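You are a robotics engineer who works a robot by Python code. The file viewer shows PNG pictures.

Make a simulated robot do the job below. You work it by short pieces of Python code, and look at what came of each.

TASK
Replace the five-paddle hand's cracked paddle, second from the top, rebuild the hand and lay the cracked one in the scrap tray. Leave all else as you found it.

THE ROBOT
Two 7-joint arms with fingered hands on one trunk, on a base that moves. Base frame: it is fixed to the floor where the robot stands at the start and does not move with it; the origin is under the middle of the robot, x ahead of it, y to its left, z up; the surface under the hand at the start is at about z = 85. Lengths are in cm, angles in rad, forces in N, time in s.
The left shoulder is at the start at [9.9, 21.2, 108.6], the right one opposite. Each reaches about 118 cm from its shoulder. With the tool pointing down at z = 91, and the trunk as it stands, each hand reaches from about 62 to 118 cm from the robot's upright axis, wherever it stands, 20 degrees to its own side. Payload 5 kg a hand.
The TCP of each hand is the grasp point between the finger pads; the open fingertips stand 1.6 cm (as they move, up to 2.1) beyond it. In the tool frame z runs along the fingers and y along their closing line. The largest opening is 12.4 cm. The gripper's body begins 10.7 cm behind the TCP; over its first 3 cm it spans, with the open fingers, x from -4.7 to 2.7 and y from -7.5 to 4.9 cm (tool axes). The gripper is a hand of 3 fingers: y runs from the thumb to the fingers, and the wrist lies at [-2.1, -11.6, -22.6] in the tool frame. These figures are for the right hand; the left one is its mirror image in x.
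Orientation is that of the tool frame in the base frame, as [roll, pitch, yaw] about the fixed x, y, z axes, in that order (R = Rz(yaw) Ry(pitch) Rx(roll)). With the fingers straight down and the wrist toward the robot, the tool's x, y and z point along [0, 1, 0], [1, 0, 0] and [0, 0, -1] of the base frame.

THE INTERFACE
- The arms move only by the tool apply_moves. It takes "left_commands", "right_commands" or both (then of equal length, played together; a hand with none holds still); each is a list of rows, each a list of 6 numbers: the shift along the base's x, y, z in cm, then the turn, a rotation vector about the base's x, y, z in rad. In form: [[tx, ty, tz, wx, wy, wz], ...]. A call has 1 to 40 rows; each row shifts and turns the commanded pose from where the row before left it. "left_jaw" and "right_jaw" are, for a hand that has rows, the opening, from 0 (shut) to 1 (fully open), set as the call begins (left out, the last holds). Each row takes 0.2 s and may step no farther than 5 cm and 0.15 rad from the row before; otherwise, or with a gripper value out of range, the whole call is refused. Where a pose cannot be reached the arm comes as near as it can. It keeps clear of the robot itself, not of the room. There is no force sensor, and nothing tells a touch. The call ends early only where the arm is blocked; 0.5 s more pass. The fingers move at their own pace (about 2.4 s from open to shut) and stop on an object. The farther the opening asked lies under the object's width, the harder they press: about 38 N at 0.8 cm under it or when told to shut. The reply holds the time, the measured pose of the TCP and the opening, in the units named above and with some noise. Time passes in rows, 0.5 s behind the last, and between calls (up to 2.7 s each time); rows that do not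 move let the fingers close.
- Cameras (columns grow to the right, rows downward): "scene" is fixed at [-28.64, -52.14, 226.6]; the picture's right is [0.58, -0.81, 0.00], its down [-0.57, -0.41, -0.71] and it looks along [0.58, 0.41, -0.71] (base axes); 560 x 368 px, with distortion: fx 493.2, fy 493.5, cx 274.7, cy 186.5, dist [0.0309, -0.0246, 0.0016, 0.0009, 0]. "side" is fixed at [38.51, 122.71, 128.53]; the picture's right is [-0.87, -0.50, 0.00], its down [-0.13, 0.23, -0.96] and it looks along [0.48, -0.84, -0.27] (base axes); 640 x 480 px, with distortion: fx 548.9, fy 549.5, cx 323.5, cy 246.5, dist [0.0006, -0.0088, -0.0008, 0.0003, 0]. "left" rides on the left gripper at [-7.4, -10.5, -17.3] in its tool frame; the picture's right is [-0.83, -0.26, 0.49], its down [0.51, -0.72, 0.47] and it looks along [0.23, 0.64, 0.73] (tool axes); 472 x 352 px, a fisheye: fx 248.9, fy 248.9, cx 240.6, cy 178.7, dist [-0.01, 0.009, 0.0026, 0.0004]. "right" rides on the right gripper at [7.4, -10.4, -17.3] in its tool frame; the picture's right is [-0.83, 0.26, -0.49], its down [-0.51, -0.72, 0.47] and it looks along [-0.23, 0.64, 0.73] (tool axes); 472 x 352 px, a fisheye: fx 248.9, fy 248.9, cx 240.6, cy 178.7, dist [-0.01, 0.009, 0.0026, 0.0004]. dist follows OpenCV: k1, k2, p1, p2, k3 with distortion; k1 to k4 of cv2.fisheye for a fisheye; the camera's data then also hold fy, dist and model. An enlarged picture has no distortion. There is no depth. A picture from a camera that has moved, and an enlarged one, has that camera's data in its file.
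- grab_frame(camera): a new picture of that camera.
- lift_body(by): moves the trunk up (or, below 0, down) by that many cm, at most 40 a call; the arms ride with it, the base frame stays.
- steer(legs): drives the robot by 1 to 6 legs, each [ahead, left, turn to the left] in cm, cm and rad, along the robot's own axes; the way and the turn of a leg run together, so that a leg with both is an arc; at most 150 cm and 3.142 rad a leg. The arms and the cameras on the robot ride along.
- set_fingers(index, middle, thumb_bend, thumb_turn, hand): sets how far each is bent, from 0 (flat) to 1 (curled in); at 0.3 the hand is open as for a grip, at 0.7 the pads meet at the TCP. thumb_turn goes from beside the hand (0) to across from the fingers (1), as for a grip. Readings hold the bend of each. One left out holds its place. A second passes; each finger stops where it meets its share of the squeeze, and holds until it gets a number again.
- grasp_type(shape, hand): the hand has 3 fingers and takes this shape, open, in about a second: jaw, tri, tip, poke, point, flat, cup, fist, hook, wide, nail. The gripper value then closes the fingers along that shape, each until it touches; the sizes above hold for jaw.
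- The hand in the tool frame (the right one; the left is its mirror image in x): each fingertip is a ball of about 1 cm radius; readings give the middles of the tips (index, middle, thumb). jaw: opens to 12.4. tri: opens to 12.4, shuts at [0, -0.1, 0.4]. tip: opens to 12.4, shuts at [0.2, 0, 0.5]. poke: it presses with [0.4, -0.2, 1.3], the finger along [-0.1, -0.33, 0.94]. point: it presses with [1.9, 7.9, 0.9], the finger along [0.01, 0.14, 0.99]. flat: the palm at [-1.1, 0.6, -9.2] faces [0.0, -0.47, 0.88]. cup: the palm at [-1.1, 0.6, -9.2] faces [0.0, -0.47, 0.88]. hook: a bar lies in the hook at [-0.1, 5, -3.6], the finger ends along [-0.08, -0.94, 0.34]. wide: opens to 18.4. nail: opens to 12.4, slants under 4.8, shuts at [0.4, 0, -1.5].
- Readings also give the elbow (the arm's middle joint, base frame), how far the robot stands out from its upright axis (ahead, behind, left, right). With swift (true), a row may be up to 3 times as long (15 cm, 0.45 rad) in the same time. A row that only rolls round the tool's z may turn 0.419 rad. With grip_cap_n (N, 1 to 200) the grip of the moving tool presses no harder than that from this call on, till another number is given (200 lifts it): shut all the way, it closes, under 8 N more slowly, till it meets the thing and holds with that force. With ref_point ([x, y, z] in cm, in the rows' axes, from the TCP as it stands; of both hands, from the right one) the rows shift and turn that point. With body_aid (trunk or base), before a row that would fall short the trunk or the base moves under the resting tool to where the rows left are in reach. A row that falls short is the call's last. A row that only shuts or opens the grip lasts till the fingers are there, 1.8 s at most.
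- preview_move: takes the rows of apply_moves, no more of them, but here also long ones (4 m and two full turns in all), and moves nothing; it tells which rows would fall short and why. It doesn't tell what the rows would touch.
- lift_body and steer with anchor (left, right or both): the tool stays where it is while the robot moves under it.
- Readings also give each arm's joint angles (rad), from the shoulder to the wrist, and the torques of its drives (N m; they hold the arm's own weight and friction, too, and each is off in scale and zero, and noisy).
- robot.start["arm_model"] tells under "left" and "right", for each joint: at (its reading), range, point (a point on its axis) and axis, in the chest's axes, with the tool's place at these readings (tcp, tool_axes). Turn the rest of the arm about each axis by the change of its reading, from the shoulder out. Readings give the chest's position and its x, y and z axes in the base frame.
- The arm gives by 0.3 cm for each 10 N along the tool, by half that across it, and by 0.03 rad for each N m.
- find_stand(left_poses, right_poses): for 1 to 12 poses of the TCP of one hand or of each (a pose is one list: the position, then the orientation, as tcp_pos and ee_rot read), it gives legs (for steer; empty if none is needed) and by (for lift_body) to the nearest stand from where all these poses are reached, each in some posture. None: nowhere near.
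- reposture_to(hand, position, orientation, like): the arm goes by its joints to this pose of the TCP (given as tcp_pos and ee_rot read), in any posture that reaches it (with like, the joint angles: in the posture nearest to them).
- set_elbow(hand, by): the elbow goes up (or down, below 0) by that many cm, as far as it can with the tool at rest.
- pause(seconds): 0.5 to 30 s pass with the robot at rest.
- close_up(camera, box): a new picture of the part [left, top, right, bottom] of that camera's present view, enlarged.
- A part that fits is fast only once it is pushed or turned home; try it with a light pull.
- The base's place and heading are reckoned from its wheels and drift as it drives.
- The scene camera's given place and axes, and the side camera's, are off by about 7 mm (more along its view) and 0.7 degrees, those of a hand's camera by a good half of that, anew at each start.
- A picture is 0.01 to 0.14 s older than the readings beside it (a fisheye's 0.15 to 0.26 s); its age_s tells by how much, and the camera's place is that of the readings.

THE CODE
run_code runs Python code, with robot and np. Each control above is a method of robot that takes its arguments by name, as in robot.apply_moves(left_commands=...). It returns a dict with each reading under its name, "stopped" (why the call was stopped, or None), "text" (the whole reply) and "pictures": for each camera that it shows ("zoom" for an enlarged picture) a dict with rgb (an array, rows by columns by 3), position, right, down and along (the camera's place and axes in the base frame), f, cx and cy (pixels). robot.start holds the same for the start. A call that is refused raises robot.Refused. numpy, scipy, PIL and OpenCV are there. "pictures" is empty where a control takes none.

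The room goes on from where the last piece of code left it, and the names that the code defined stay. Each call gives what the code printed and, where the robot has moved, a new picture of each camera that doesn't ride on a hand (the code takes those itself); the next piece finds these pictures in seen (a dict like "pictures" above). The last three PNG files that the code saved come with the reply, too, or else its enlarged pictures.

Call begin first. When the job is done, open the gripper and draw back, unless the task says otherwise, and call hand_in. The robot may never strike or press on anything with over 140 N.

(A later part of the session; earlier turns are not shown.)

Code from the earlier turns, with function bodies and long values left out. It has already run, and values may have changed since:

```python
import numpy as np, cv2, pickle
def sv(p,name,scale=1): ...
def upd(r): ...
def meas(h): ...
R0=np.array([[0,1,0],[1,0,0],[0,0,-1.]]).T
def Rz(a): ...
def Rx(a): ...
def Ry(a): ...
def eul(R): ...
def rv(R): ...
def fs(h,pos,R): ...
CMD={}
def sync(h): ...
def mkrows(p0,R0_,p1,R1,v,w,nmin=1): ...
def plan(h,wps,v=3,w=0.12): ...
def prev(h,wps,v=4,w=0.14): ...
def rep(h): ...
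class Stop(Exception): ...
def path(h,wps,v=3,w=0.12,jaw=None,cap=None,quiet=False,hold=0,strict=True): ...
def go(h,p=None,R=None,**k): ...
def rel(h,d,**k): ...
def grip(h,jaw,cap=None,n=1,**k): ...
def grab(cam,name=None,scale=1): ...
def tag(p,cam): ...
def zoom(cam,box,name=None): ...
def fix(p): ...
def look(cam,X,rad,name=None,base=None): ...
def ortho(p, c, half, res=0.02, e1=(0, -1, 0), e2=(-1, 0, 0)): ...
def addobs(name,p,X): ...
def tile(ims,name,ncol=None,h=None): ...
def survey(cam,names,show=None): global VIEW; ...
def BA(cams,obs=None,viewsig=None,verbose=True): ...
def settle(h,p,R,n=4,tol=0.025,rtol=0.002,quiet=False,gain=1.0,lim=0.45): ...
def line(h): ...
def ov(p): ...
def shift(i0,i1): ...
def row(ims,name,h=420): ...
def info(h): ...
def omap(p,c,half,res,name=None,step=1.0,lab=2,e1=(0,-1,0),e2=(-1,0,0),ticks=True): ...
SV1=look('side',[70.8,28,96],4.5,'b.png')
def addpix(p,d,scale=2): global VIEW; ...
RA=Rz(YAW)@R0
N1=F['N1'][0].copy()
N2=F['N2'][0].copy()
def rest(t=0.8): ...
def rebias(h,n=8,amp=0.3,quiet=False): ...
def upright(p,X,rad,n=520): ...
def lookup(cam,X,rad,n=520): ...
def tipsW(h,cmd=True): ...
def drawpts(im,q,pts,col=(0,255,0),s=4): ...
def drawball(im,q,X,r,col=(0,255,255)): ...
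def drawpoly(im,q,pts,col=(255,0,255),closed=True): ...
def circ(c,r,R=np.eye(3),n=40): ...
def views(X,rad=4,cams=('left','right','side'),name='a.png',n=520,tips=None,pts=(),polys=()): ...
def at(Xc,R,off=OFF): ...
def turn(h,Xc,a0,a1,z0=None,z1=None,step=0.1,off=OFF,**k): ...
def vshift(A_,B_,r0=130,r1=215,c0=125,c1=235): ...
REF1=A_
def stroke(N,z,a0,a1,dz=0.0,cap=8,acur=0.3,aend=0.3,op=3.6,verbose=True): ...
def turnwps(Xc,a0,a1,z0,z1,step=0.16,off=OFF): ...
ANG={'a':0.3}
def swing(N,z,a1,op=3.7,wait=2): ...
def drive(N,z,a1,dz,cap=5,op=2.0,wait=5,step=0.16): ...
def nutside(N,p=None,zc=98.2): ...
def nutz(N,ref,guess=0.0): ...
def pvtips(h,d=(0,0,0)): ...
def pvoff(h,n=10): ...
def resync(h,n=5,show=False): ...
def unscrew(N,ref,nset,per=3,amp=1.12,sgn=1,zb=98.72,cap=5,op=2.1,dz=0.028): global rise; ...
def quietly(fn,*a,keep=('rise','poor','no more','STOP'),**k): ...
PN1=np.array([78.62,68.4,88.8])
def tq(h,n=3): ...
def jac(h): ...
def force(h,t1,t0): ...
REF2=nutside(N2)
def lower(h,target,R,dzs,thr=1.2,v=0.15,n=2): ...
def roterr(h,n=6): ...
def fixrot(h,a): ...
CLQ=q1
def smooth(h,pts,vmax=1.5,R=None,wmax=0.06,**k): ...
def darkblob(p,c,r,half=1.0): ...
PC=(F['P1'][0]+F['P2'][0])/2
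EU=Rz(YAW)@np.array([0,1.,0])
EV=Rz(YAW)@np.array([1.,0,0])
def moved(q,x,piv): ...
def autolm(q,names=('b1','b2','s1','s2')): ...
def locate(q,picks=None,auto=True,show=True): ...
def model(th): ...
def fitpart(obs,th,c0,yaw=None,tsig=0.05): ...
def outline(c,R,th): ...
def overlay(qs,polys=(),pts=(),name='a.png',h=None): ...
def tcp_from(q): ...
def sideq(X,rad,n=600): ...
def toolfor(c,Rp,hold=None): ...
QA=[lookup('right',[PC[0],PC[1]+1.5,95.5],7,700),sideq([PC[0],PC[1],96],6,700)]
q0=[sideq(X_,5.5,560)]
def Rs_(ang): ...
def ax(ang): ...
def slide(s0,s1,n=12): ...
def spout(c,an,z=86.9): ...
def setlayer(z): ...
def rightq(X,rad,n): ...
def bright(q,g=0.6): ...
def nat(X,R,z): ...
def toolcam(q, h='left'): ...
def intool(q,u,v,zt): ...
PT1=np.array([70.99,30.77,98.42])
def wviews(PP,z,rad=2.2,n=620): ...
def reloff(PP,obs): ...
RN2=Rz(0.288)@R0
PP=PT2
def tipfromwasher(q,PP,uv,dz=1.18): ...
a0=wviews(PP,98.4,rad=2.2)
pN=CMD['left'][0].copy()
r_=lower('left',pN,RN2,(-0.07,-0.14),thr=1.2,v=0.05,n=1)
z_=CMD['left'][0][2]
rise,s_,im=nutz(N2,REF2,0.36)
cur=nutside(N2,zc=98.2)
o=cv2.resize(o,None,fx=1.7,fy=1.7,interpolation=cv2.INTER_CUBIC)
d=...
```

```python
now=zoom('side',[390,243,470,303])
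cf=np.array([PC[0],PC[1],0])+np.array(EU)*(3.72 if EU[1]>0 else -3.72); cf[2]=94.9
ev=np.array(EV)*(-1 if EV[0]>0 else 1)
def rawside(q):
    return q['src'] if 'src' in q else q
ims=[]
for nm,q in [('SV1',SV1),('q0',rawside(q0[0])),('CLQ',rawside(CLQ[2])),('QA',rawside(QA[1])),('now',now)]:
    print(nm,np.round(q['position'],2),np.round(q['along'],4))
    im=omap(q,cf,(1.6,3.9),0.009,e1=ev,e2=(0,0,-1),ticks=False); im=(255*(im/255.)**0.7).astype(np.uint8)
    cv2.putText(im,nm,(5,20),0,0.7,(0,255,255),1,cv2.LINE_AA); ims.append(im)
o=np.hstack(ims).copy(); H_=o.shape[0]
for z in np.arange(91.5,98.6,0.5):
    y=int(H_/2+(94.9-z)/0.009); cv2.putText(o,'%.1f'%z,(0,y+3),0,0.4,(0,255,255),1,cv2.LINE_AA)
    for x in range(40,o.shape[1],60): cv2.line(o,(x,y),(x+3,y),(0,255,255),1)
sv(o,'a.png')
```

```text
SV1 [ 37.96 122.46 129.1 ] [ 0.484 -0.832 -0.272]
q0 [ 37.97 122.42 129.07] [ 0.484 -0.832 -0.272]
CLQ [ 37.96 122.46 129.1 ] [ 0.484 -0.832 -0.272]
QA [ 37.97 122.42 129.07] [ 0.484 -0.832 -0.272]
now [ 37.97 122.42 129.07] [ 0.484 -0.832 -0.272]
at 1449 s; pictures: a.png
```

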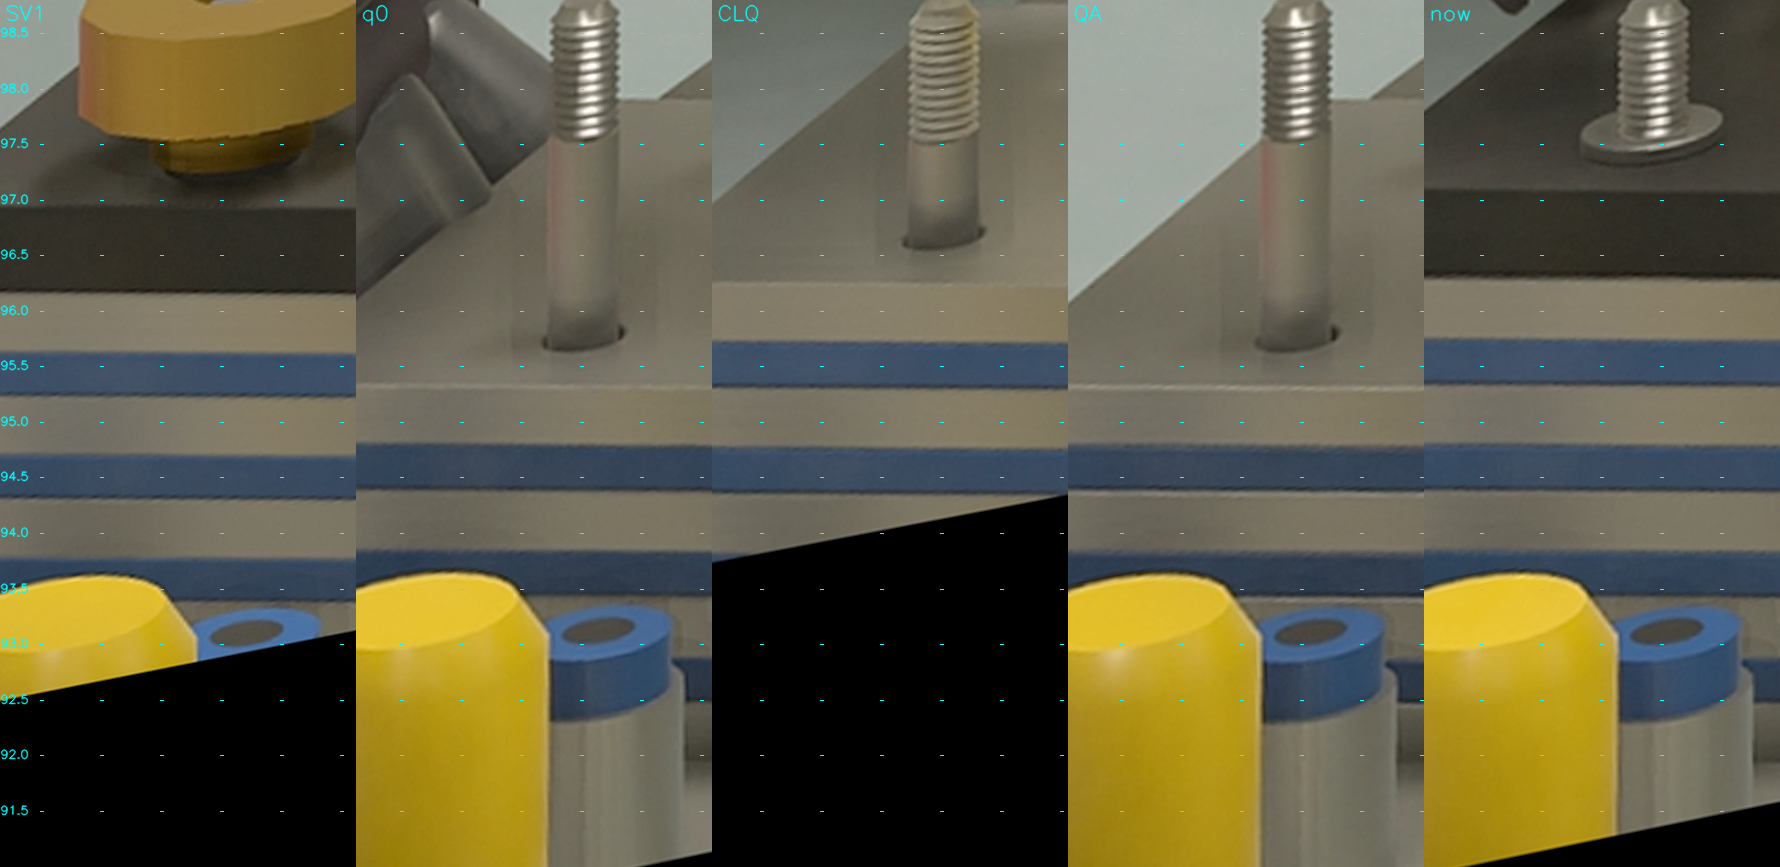

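```python
z_=98.65+rise
swing(N2,z_,1.12); resync('left'); swing(N2,z_,1.12,wait=0)
print(drive(N2,z_,-1.12,-0.10,cap=7,op=2.0,wait=4,step=0.2)); resync('left')
swing(N2,z_,0.3); rest(0.5); rise,s_,im=nutz(N2,REF2,rise); print('rise',rise,s_)
quietly(unscrew,N2,REF2,1,per=3,sgn=-1,zb=98.65,cap=7,op=2.0,dz=0.036)
```

```text
Traceback (most recent call last):
  File "code157", line 2, in <module>
    swing(N2,z_,1.12); resync('left'); swing(N2,z_,1.12,wait=0)
    ~~~~~^^^^^^^^^^^^
  File "code41", line 9, in swing
    path('left',[(None,None)]*wait+turnwps(N,ANG['a'],a1,z,z,0.2),w=0.4,jaw=op/12.4,quiet=True); ANG['a']=a1
    ~~~~^^^^^^^^^^^^^^^^^^^^^^^^^^^^^^^^^^^^^^^^^^^^^^^^^^^^^^^^^^^^^^^^^^^^^^^^^^^^^^^^^^^^^^^
Refused: row 3 steps farther than a row can; nothing moved
at 1449 s; pictures: scene, side
```

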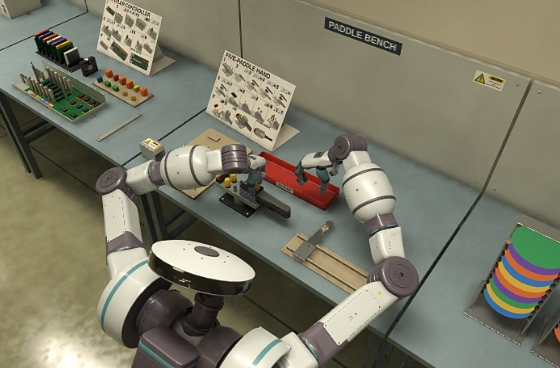

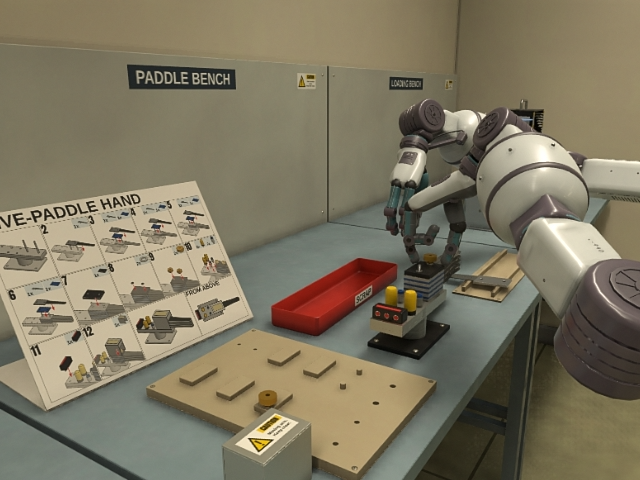

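```python
def setz(N,z): 
    R_=Rz(ANG['a'])@RA; go('left',at([N[0],N[1],z],R_),R_,v=0.3,quiet=True)
z_=98.65+float(rise); setz(N2,z_)
swing(N2,z_,1.12); resync('left'); setz(N2,z_)
print(drive(N2,z_,-1.12,-0.10,cap=7,op=2.0,wait=4,step=0.2)); resync('left')
grip('left',3.7/12.4,n=2,quiet=True); setz(N2,z_)
swing(N2,z_,0.3,wait=0); rest(0.5); rise,s_,im=nutz(N2,REF2,rise); print('rise',rise,s_)
a=wviews(PP,98.2,rad=2.2)
```

```text
(2.06, 1.94)
rise 0.365 0.83
at 1462 s; pictures: scene, side, a.png
```

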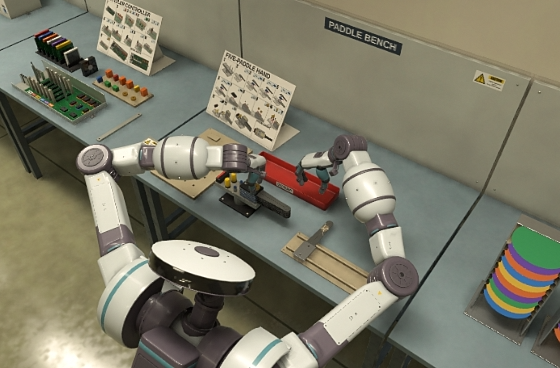

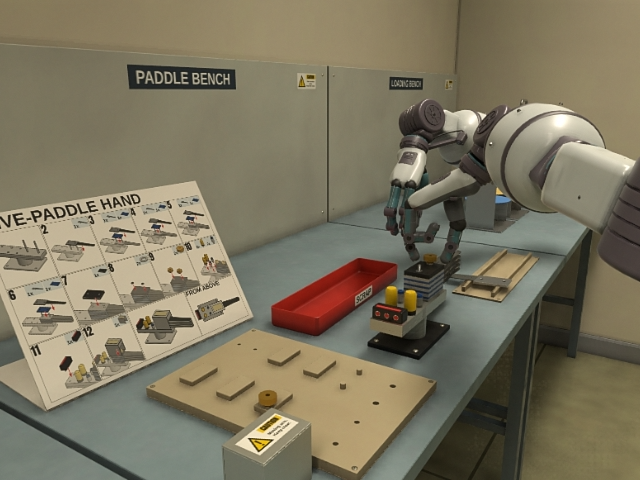

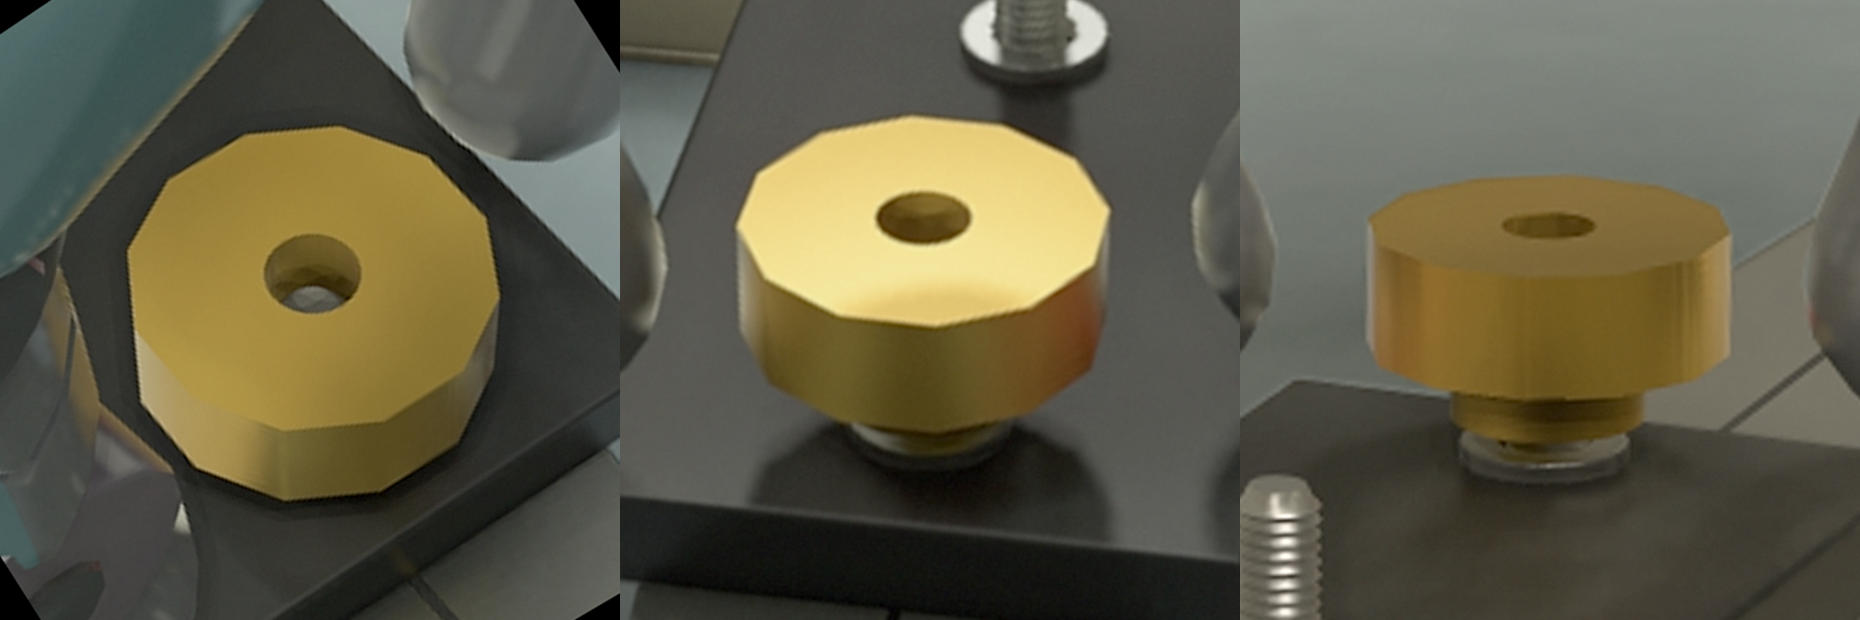

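```python
rise=float(rise); setz(N2,98.65+rise)
quietly(unscrew,N2,REF2,2,per=3,sgn=-1,zb=98.65,cap=7,op=2.0,dz=0.034)
a=wviews(PP,98.0,rad=2.2)
```

```text
rise 0.255 0.84 short by 0.008 41
rise 0.153 0.84 short by -0.0 91
at 1523 s; pictures: scene, side, a.png
```

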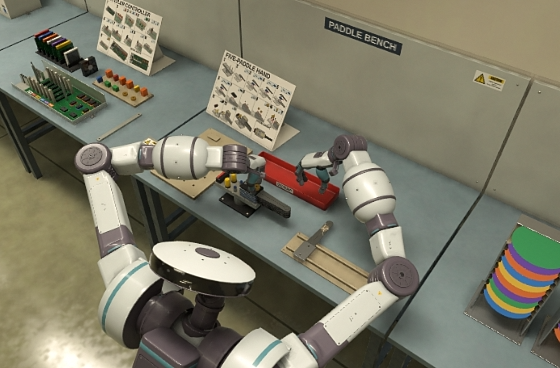

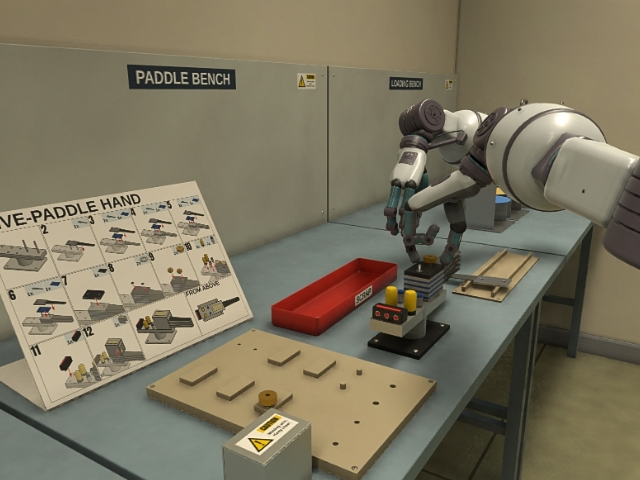

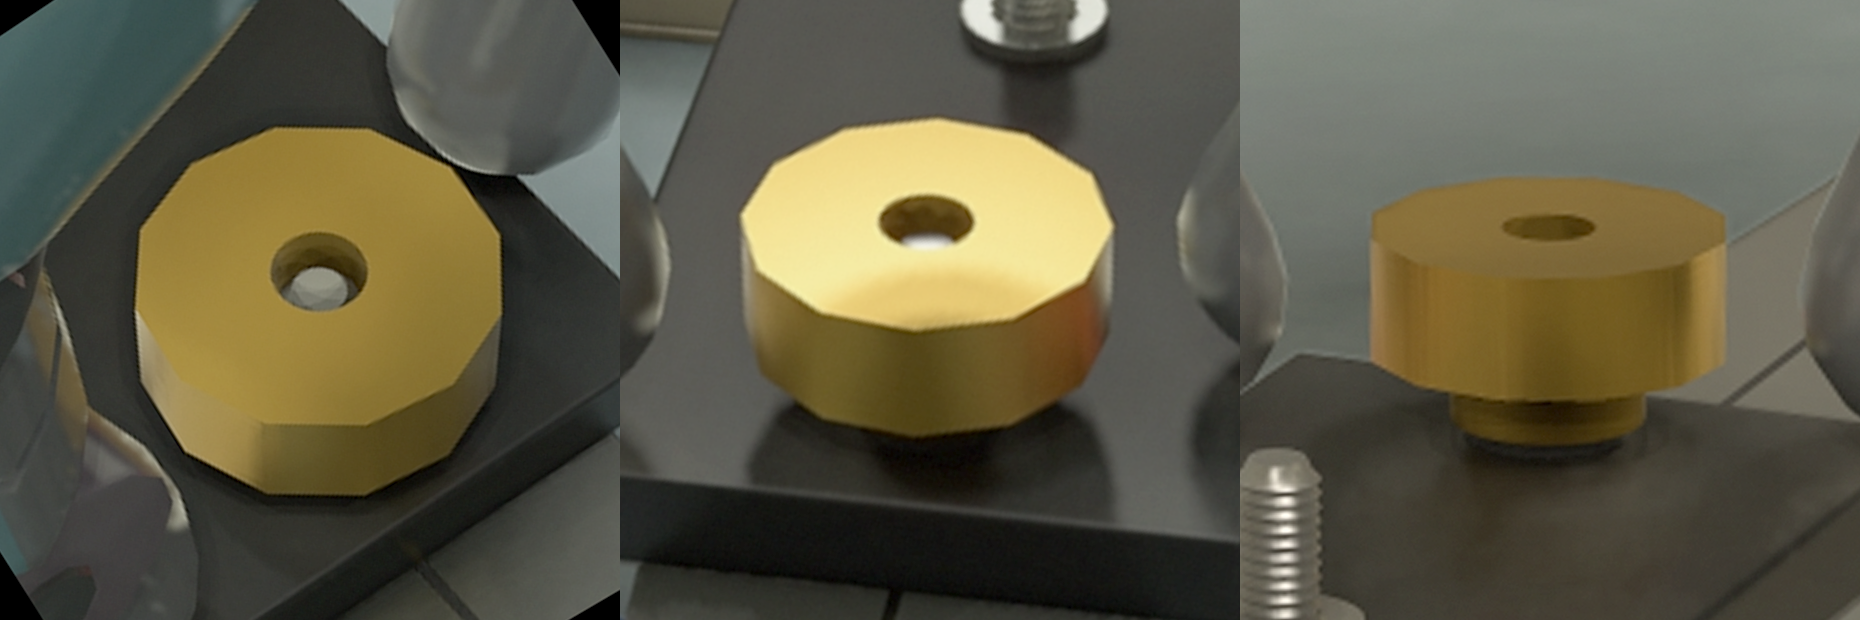

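```python
RISE2=float(rise)
rel('left',[0,0,3.5],v=1.0,quiet=True)
RN1=Rz(0.288)@R0
smooth('left',[[77,58,102.5],at([PN1[0],PN1[1],95],RN1),at([PN1[0],PN1[1],91],RN1)],vmax=2.5,R=RN1,jaw=3.9/12.4,quiet=True); rest(0.5); resync('left',show=True)
go('left',at([PN1[0],PN1[1],88.75],RN1),RN1,v=0.5,quiet=True); rest(0.6); info('left')
X_=np.array([PN1[0],PN1[1],88.3])
a=[lookup('left',X_,3.5,800),sideq(X_,4,800)]
overlay(a,pts=[[PN1[0],PN1[1],88.65]])
```

```text
resync left [-0.054  0.021 -0.06 ]
left open 3.81 tips [[-0.13, 2.89, 0.43], [1.29, -0.39, -5.69], [0.05, -2.99, 0.3]] tq [23.13, -6.5, 19.16, 2.1, -0.38, 1.25, -0.01]
at 1535 s; pictures: scene, side, a.png
```

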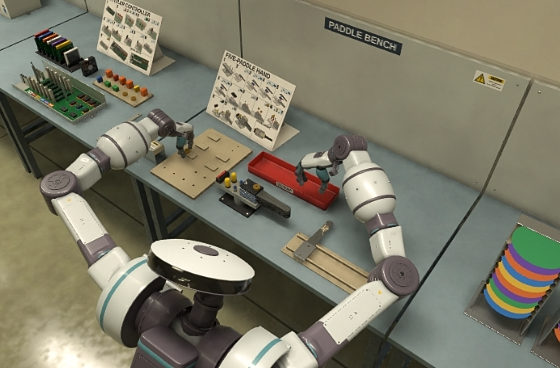

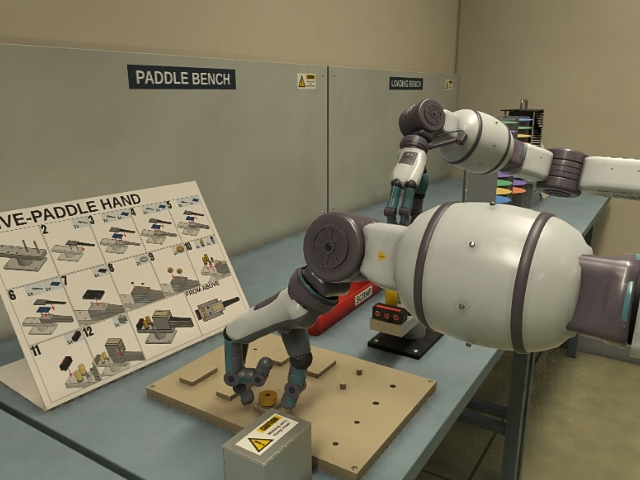

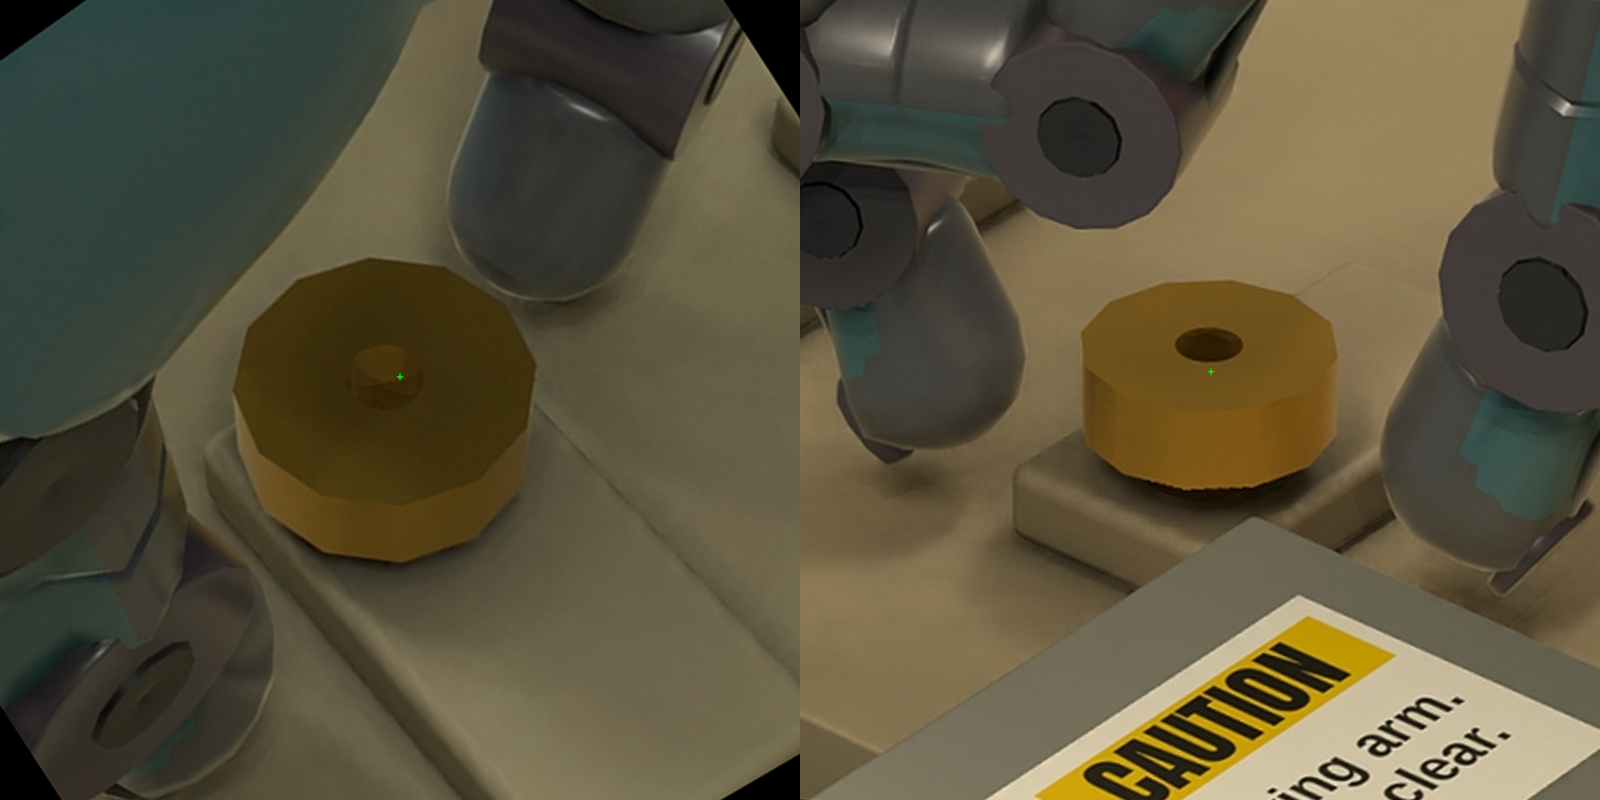

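```python
c_=intool(a[0],385,377,0.05); print(c_)
angs=[]
for uv in [(370,258),(445,267),(506,306),(536,366),(527,430),(234,390),(248,328),(298,279)]:
    v=intool(a[0],*uv,0.05)-c_; vw=RN1@v; angs.append(np.arctan2(vw[1],vw[0]))
va=np.angle(np.mean(np.exp(12j*np.array(angs))))/12; print('vertex angle',va)
cands=[va+np.pi/12+k*np.pi/6 for k in range(-2,3)]; yw=min(cands,key=lambda t:abs(t-0.3)); print(yw)
RN1=Rz(yw)@R0; Xn=np.array([PN1[0],PN1[1],88.7])
go('left',at(Xn,RN1),RN1,v=0.2,w=0.06,quiet=True)
grip('left',0.0,cap=6,n=5,quiet=True); rest(0.5); info('left')
rel('left',[0,0,2],v=0.6,quiet=True); rest(0.5); info('left')
X_=X_+[0,0,2]; a=[lookup('left',X_,3,600),sideq(X_,3.5,600)]; row(a,'a.png',h=600)
```

```text
[-0.308 -0.037  0.05 ]
vertex angle -0.05995943129443671
0.2018399565047127
left open 1.95 tips [[-0.17, 1.9, 0.43], [1.17, -0.34, -7.12], [0.0, -2.07, 0.33]] tq [22.1, -5.36, 17.92, 2.17, -0.18, 0.7, -0.13]
left open 1.95 tips [[-0.17, 1.9, 0.43], [1.17, -0.34, -7.12], [0.0, -2.07, 0.33]] tq [23.22, -7.11, 18.73, 2.39, -0.24, 1.4, -0.06]
at 1540 s; pictures: scene, side, a.png
```

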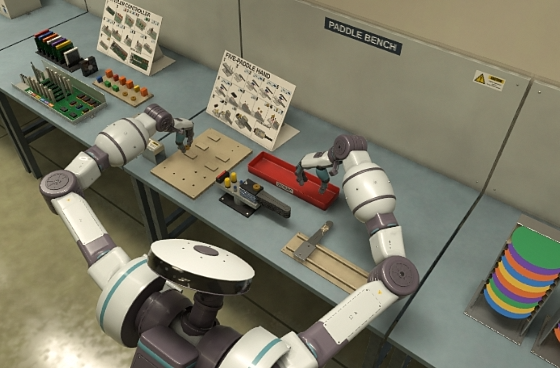

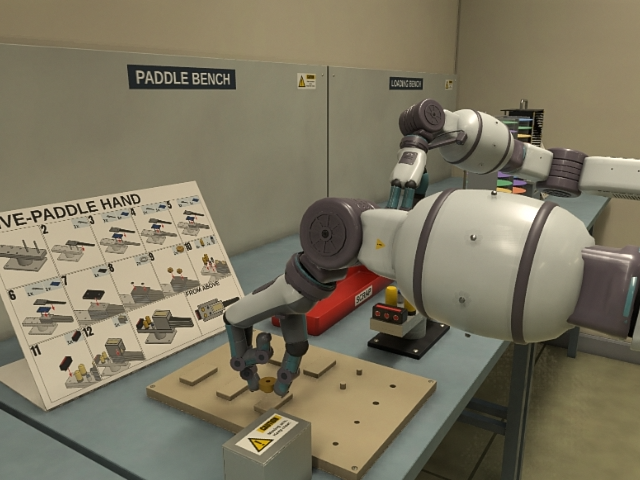

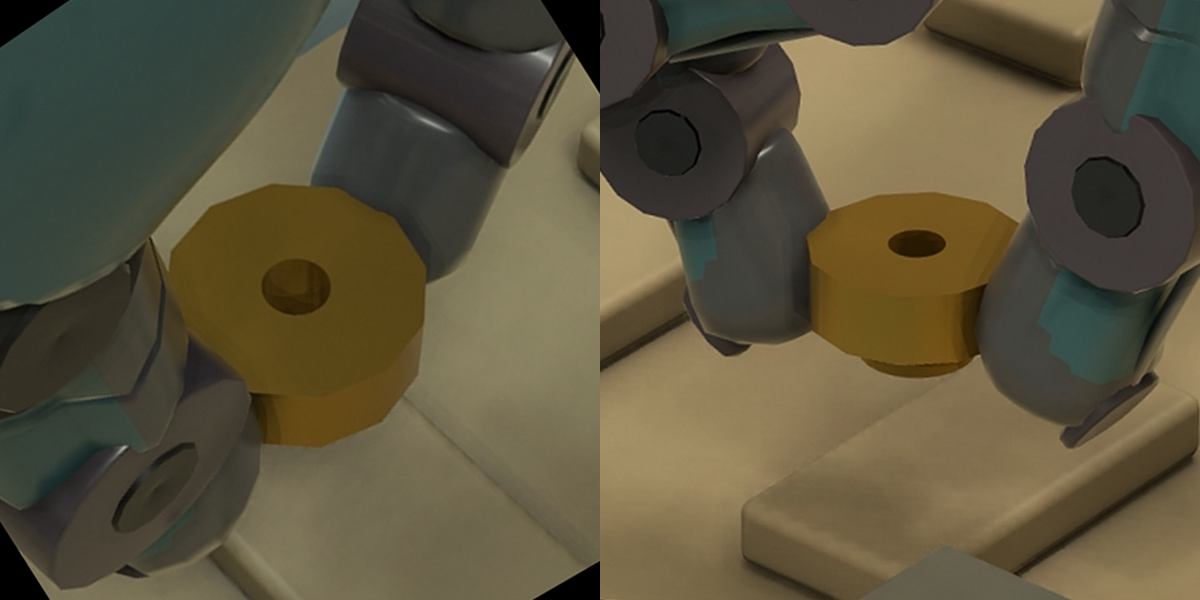

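```python
PP=PT1; OFFN=np.array([-0.17,-0.04,0]); RN2=Rz(0.288)@R0
smooth('left',[[77,58,102.0],at([PP[0],PP[1],102],RN2,OFFN),at([PP[0],PP[1],100.1],RN2,OFFN)],vmax=2.2,R=RN2,quiet=True); rest(0.6); resync('left',show=True)
go('left',at([PP[0],PP[1],99.8],RN2,OFFN),RN2,v=0.1,quiet=True); rest(0.6); info('left')
a=wviews(PP,98.8,rad=2.2)
```

```text
resync left [ 0.003  0.033 -0.007]
left open 1.95 tips [[-0.18, 1.84, 0.47], [1.17, -0.34, -7.12], [0.0, -2.07, 0.33]] tq [24.68, -8.56, 17.32, -1.27, -1.21, 0.59, -0.09]
at 1549 s; pictures: scene, side, a.png
```

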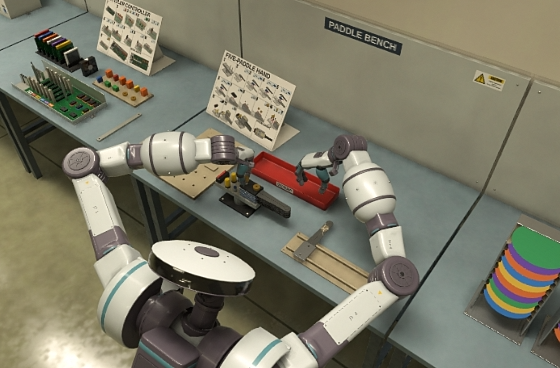

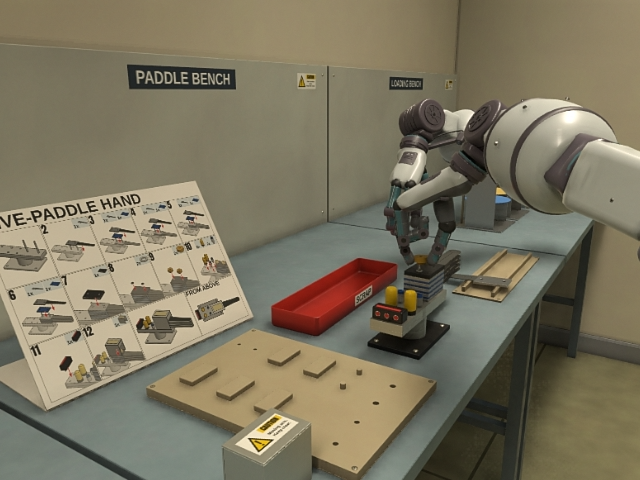

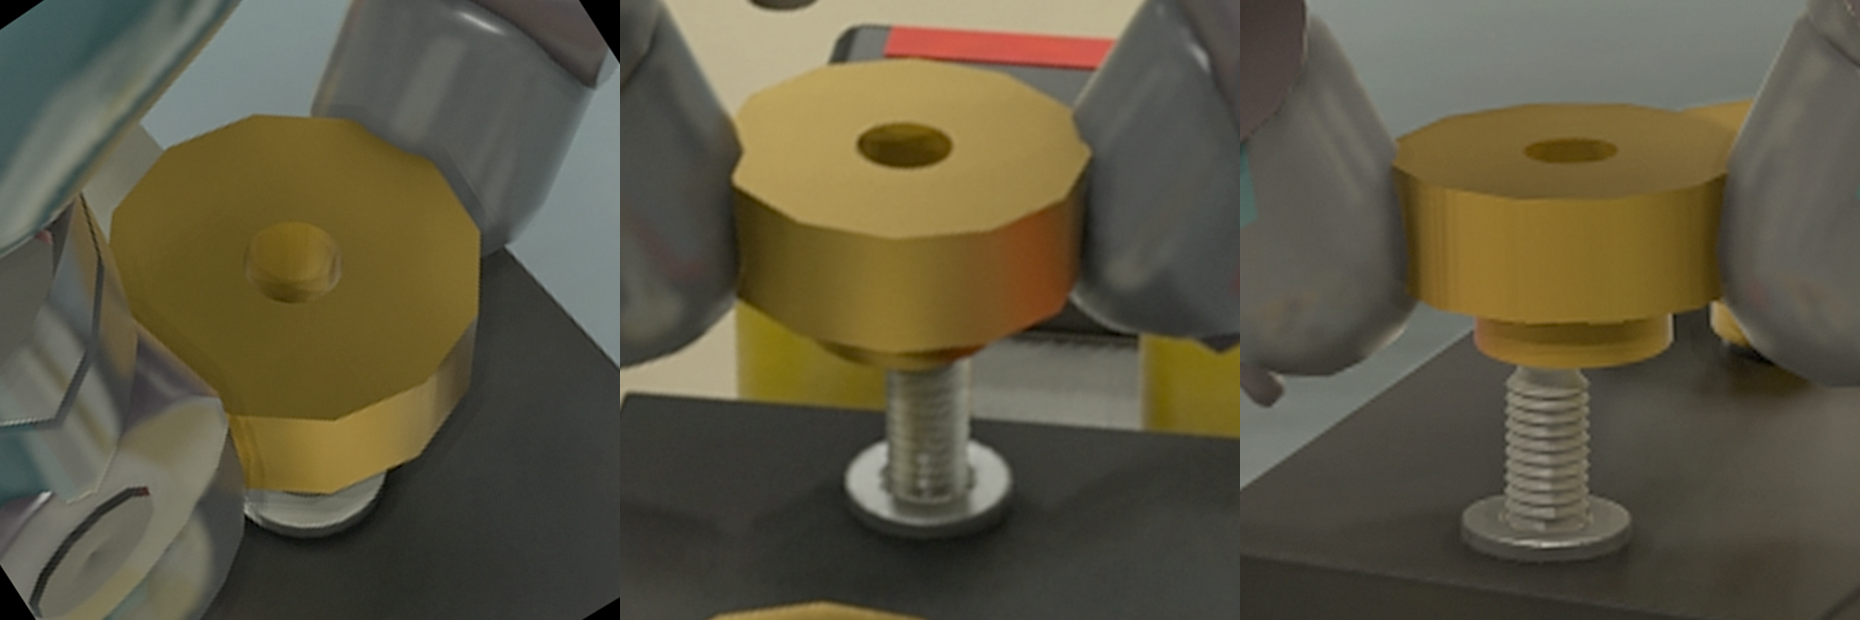

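```python
d_=reloff(PP,[(a[0],(293,262),tipfromwasher(a[0],PP,(305,458))),(a[1],(284,145),tipfromwasher(a[1],PP,(307.5,479))),(a[2],(331,150),tipfromwasher(a[2],PP,(307,519)))])
rel('left',[-0.85*d_[0],-0.85*d_[1],-0.08],v=0.05,quiet=True); rest(0.6)
a=wviews(PP,98.8,rad=2.2)
```

```text
offset [-0.159 -0.062  1.571] resid px [-0.442 -2.026 -0.22   2.339  0.751 -0.882] tip px [array([309.5  , 339.226]), array([306.358, 340.953]), array([308.604, 361.804])]
at 1551 s; pictures: scene, side, a.png
```

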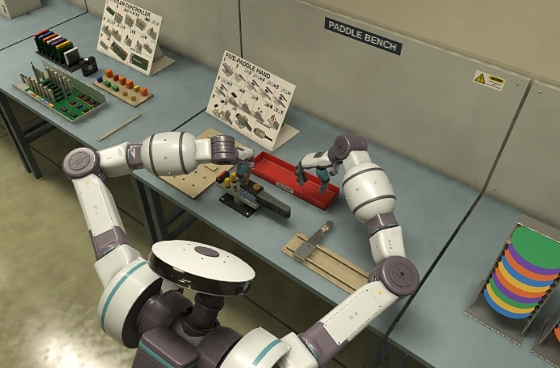

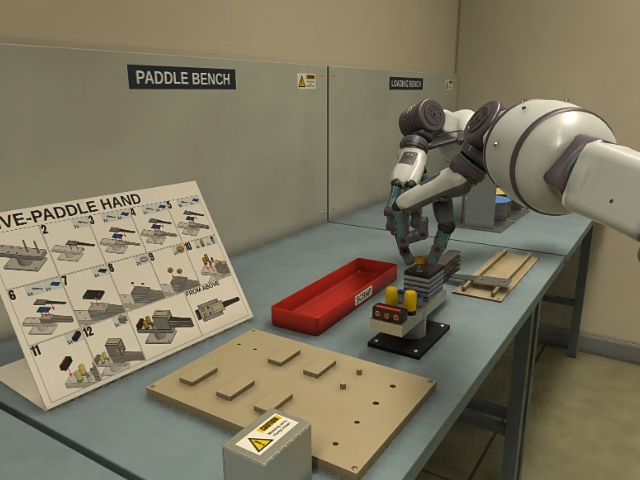

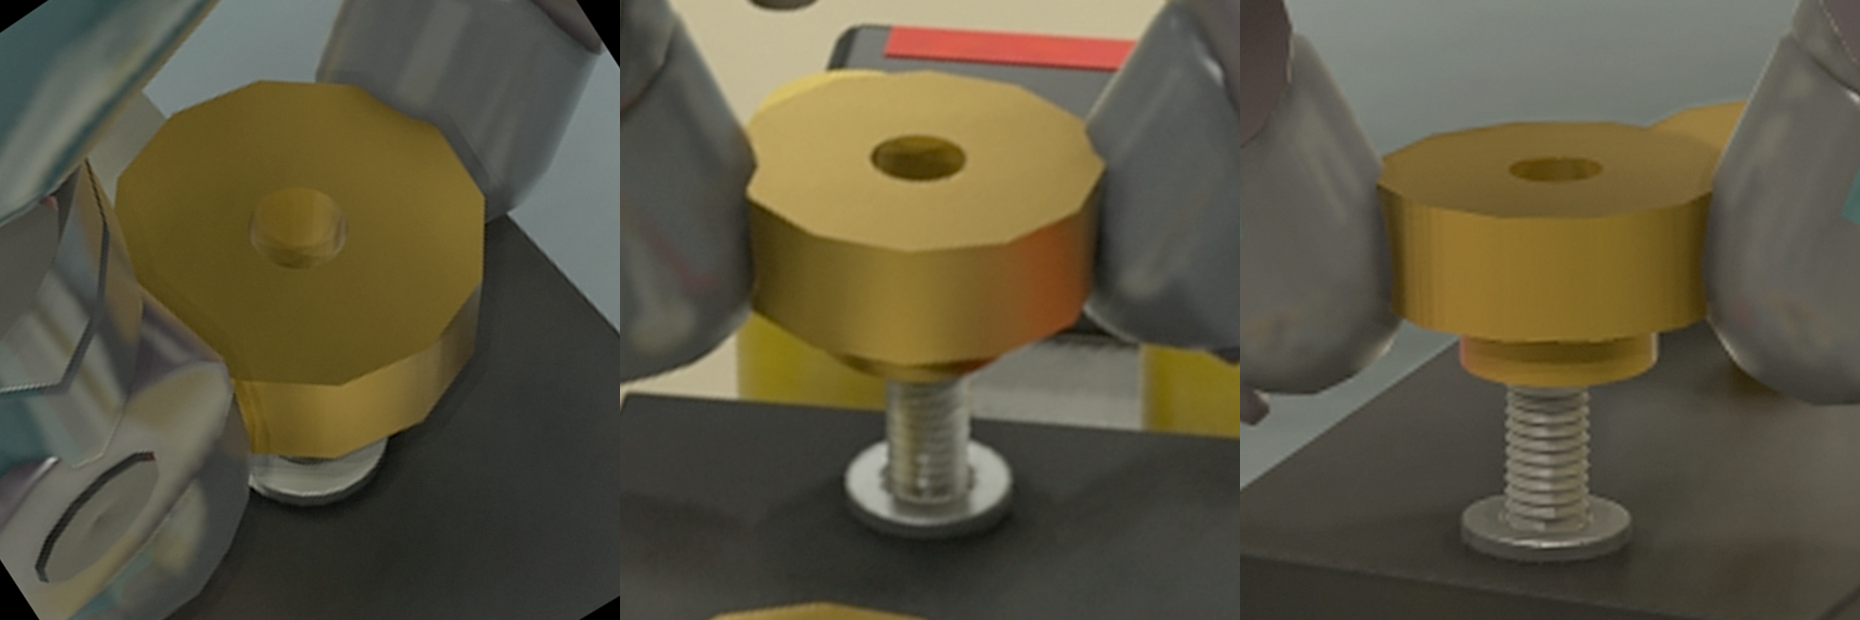

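```python
d_=reloff(PP,[(a[0],(298,227),tipfromwasher(a[0],PP,(305,425))),(a[1],(298,158),tipfromwasher(a[1],PP,(307.5,479))),(a[2],(316,169),tipfromwasher(a[2],PP,(307,519)))])
rel('left',[-d_[0]+0.01,-0.7*d_[1],-0.02],v=0.04,quiet=True)
pN=CMD['left'][0].copy()
r_=lower('left',pN,RN2,(-0.15,-0.35,-0.55,-0.75,-0.9,-1.0),thr=1.3,v=0.07,n=1); print(r_,CMD['left'][0]); info('left')
a=wviews(PP,98.4,rad=2.2); print(nutz(N1,REF1,0.6)[:2])
```

```text
offset [-0.064  0.01   1.443] resid px [-1.197  0.108  0.465  1.208 -0.407 -1.188] tip px [array([309.5  , 338.787]), array([306.358, 340.953]), array([308.604, 361.804])]
dz -0.15 F [-0.063  0.094  0.213] meas z 99.62
dz -0.35 F [ 0.437 -0.182 -0.356] meas z 99.39
dz -0.55 F [-0.029  0.057  0.247] meas z 99.16
dz -0.75 F [-0.257  0.119 -0.16 ] meas z 98.93
dz -0.9 F [-0.051  0.111  0.079] meas z 98.98
dz -1.0 F [-1.232  2.061  2.534] meas z 98.93
-1.0 [71.189 30.99  98.7  ]
left open 1.95 tips [[-0.18, 1.84, 0.47], [1.17, -0.34, -7.12], [0.0, -2.16, 0.31]] tq [23.67, -9.08, 16.4, -0.45, -0.87, 1.05, 0.03]
(np.float32(0.397), 0.72)
at 1560 s; pictures: scene, side, a.png
```

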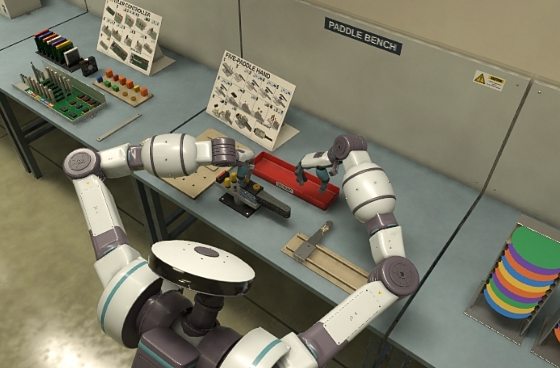

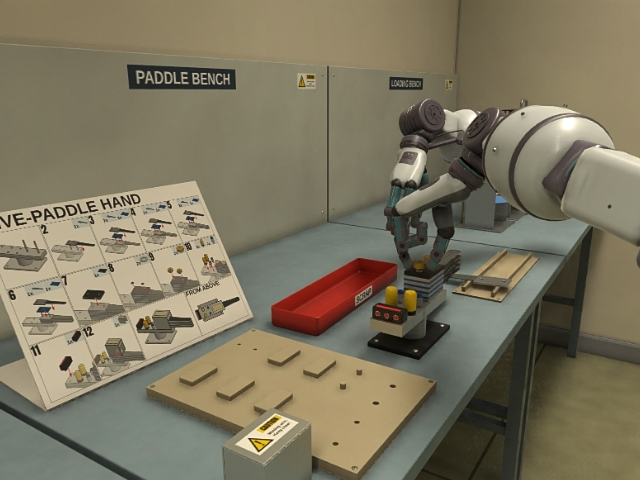

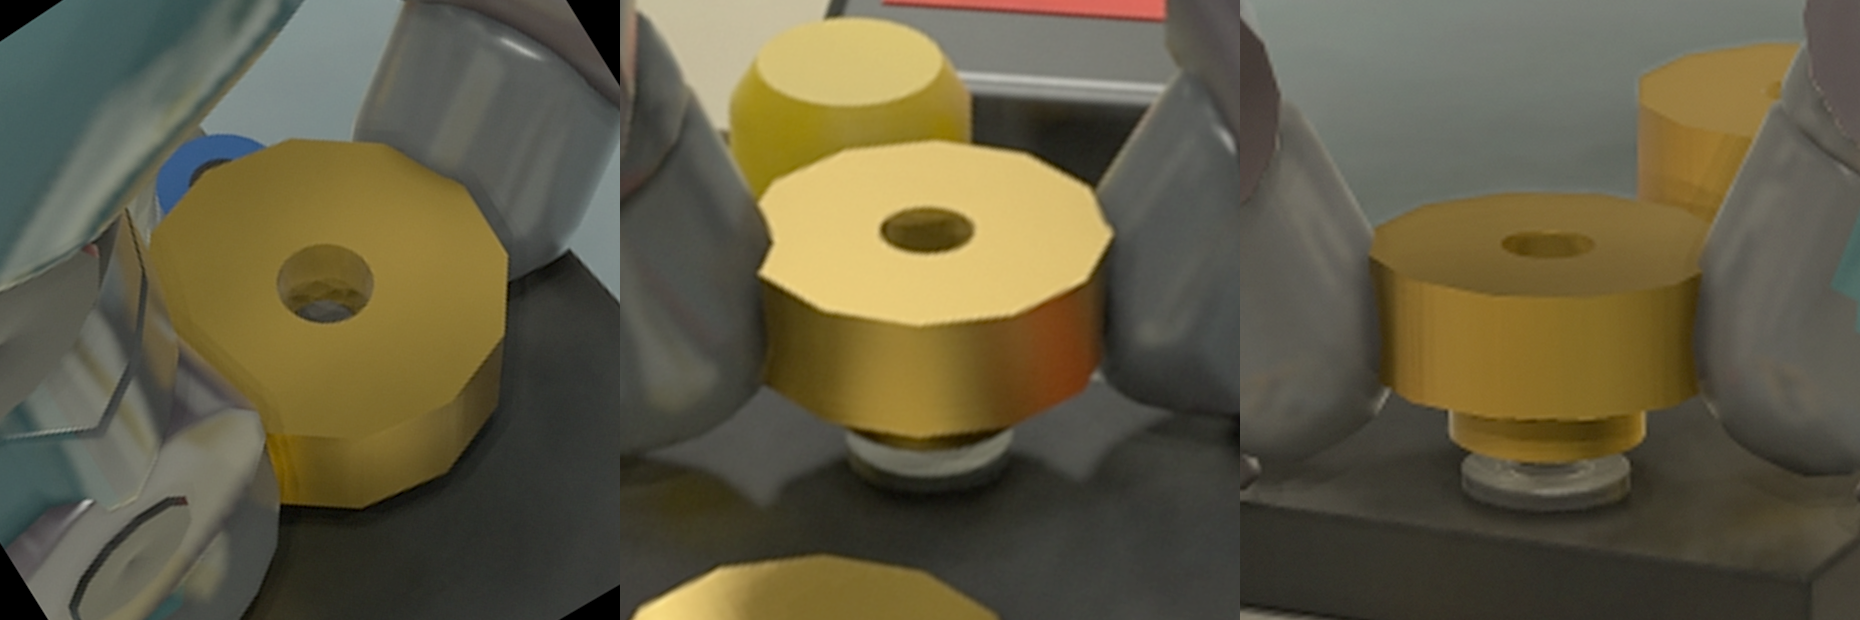

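```python
Nb=N1+np.array([0.12,0.04,0]); z_=CMD['left'][0][2]+0.04; ANG['a']=0.33
setz(Nb,z_)
path('left',turnwps(Nb,0.33,-1.12,z_,z_-0.03,0.16),w=0.4,quiet=True); ANG['a']=-1.12; info('left')
grip('left',3.7/12.4,n=2,quiet=True); rise=0.38; Nb=N1+np.array([0.05,0.0,0]); setz(Nb,98.65+rise)
swing(Nb,98.65+rise,0.3,wait=0); rest(0.5)
rise,s_,im=nutz(N1,REF1,0.38); rise=float(rise); print('rise',rise,s_)
setz(N1,98.62+rise)
quietly(unscrew,N1,REF1,1,per=3,sgn=-1,zb=98.62,cap=7,op=2.0,dz=0.034)
a=wviews(PP,98.1,rad=2.2)
```

```text
left open 1.55 tips [[-0.18, 1.87, 0.7], [1.17, -0.34, -7.12], [0.04, -2.07, 0.43]] tq [24.28, -3.56, 15.52, 1.11, 0.37, -0.24, -0.11]
rise 0.37700000405311584 0.79
rise 0.266 0.79 short by 0.009 36
at 1598 s; pictures: scene, side, a.png
```

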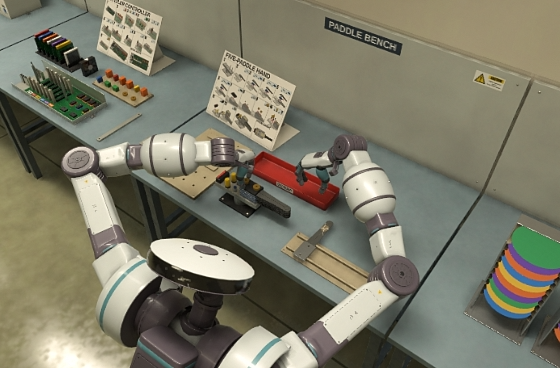

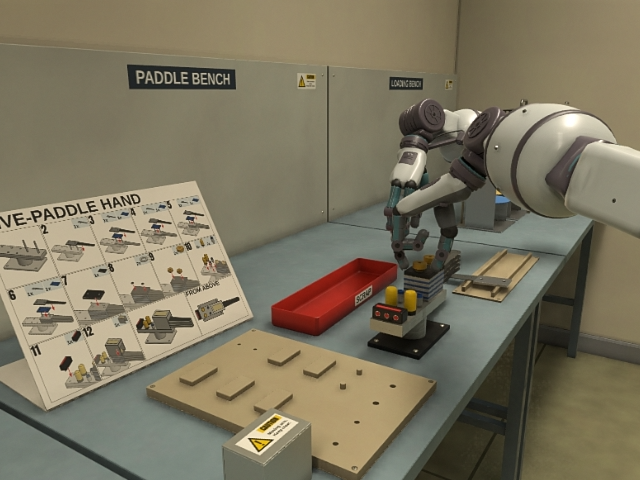

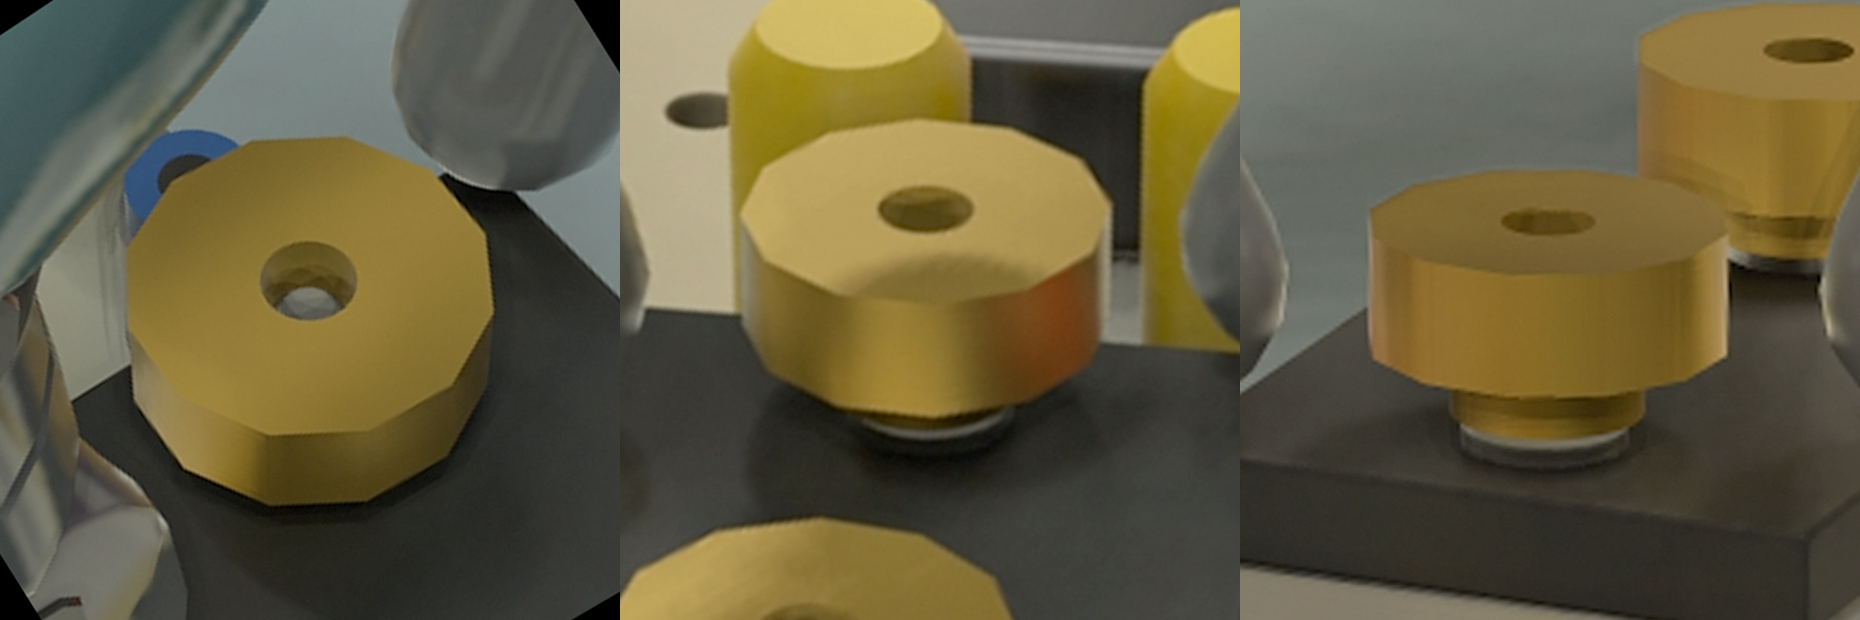

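```python
rise=float(rise)
quietly(unscrew,N1,REF1,2,per=3,sgn=-1,zb=98.66,cap=7,op=2.0,dz=0.035)
a=wviews(PP,98.0,rad=2.2); print(nutz(N2,REF2,0.15)[:2])
```

```text
rise 0.153 0.79 short by 0.008 68
rise 0.109 0.8 short by -0.061 175
(np.float32(0.153), 0.84)
at 1657 s; pictures: scene, side, a.png
```

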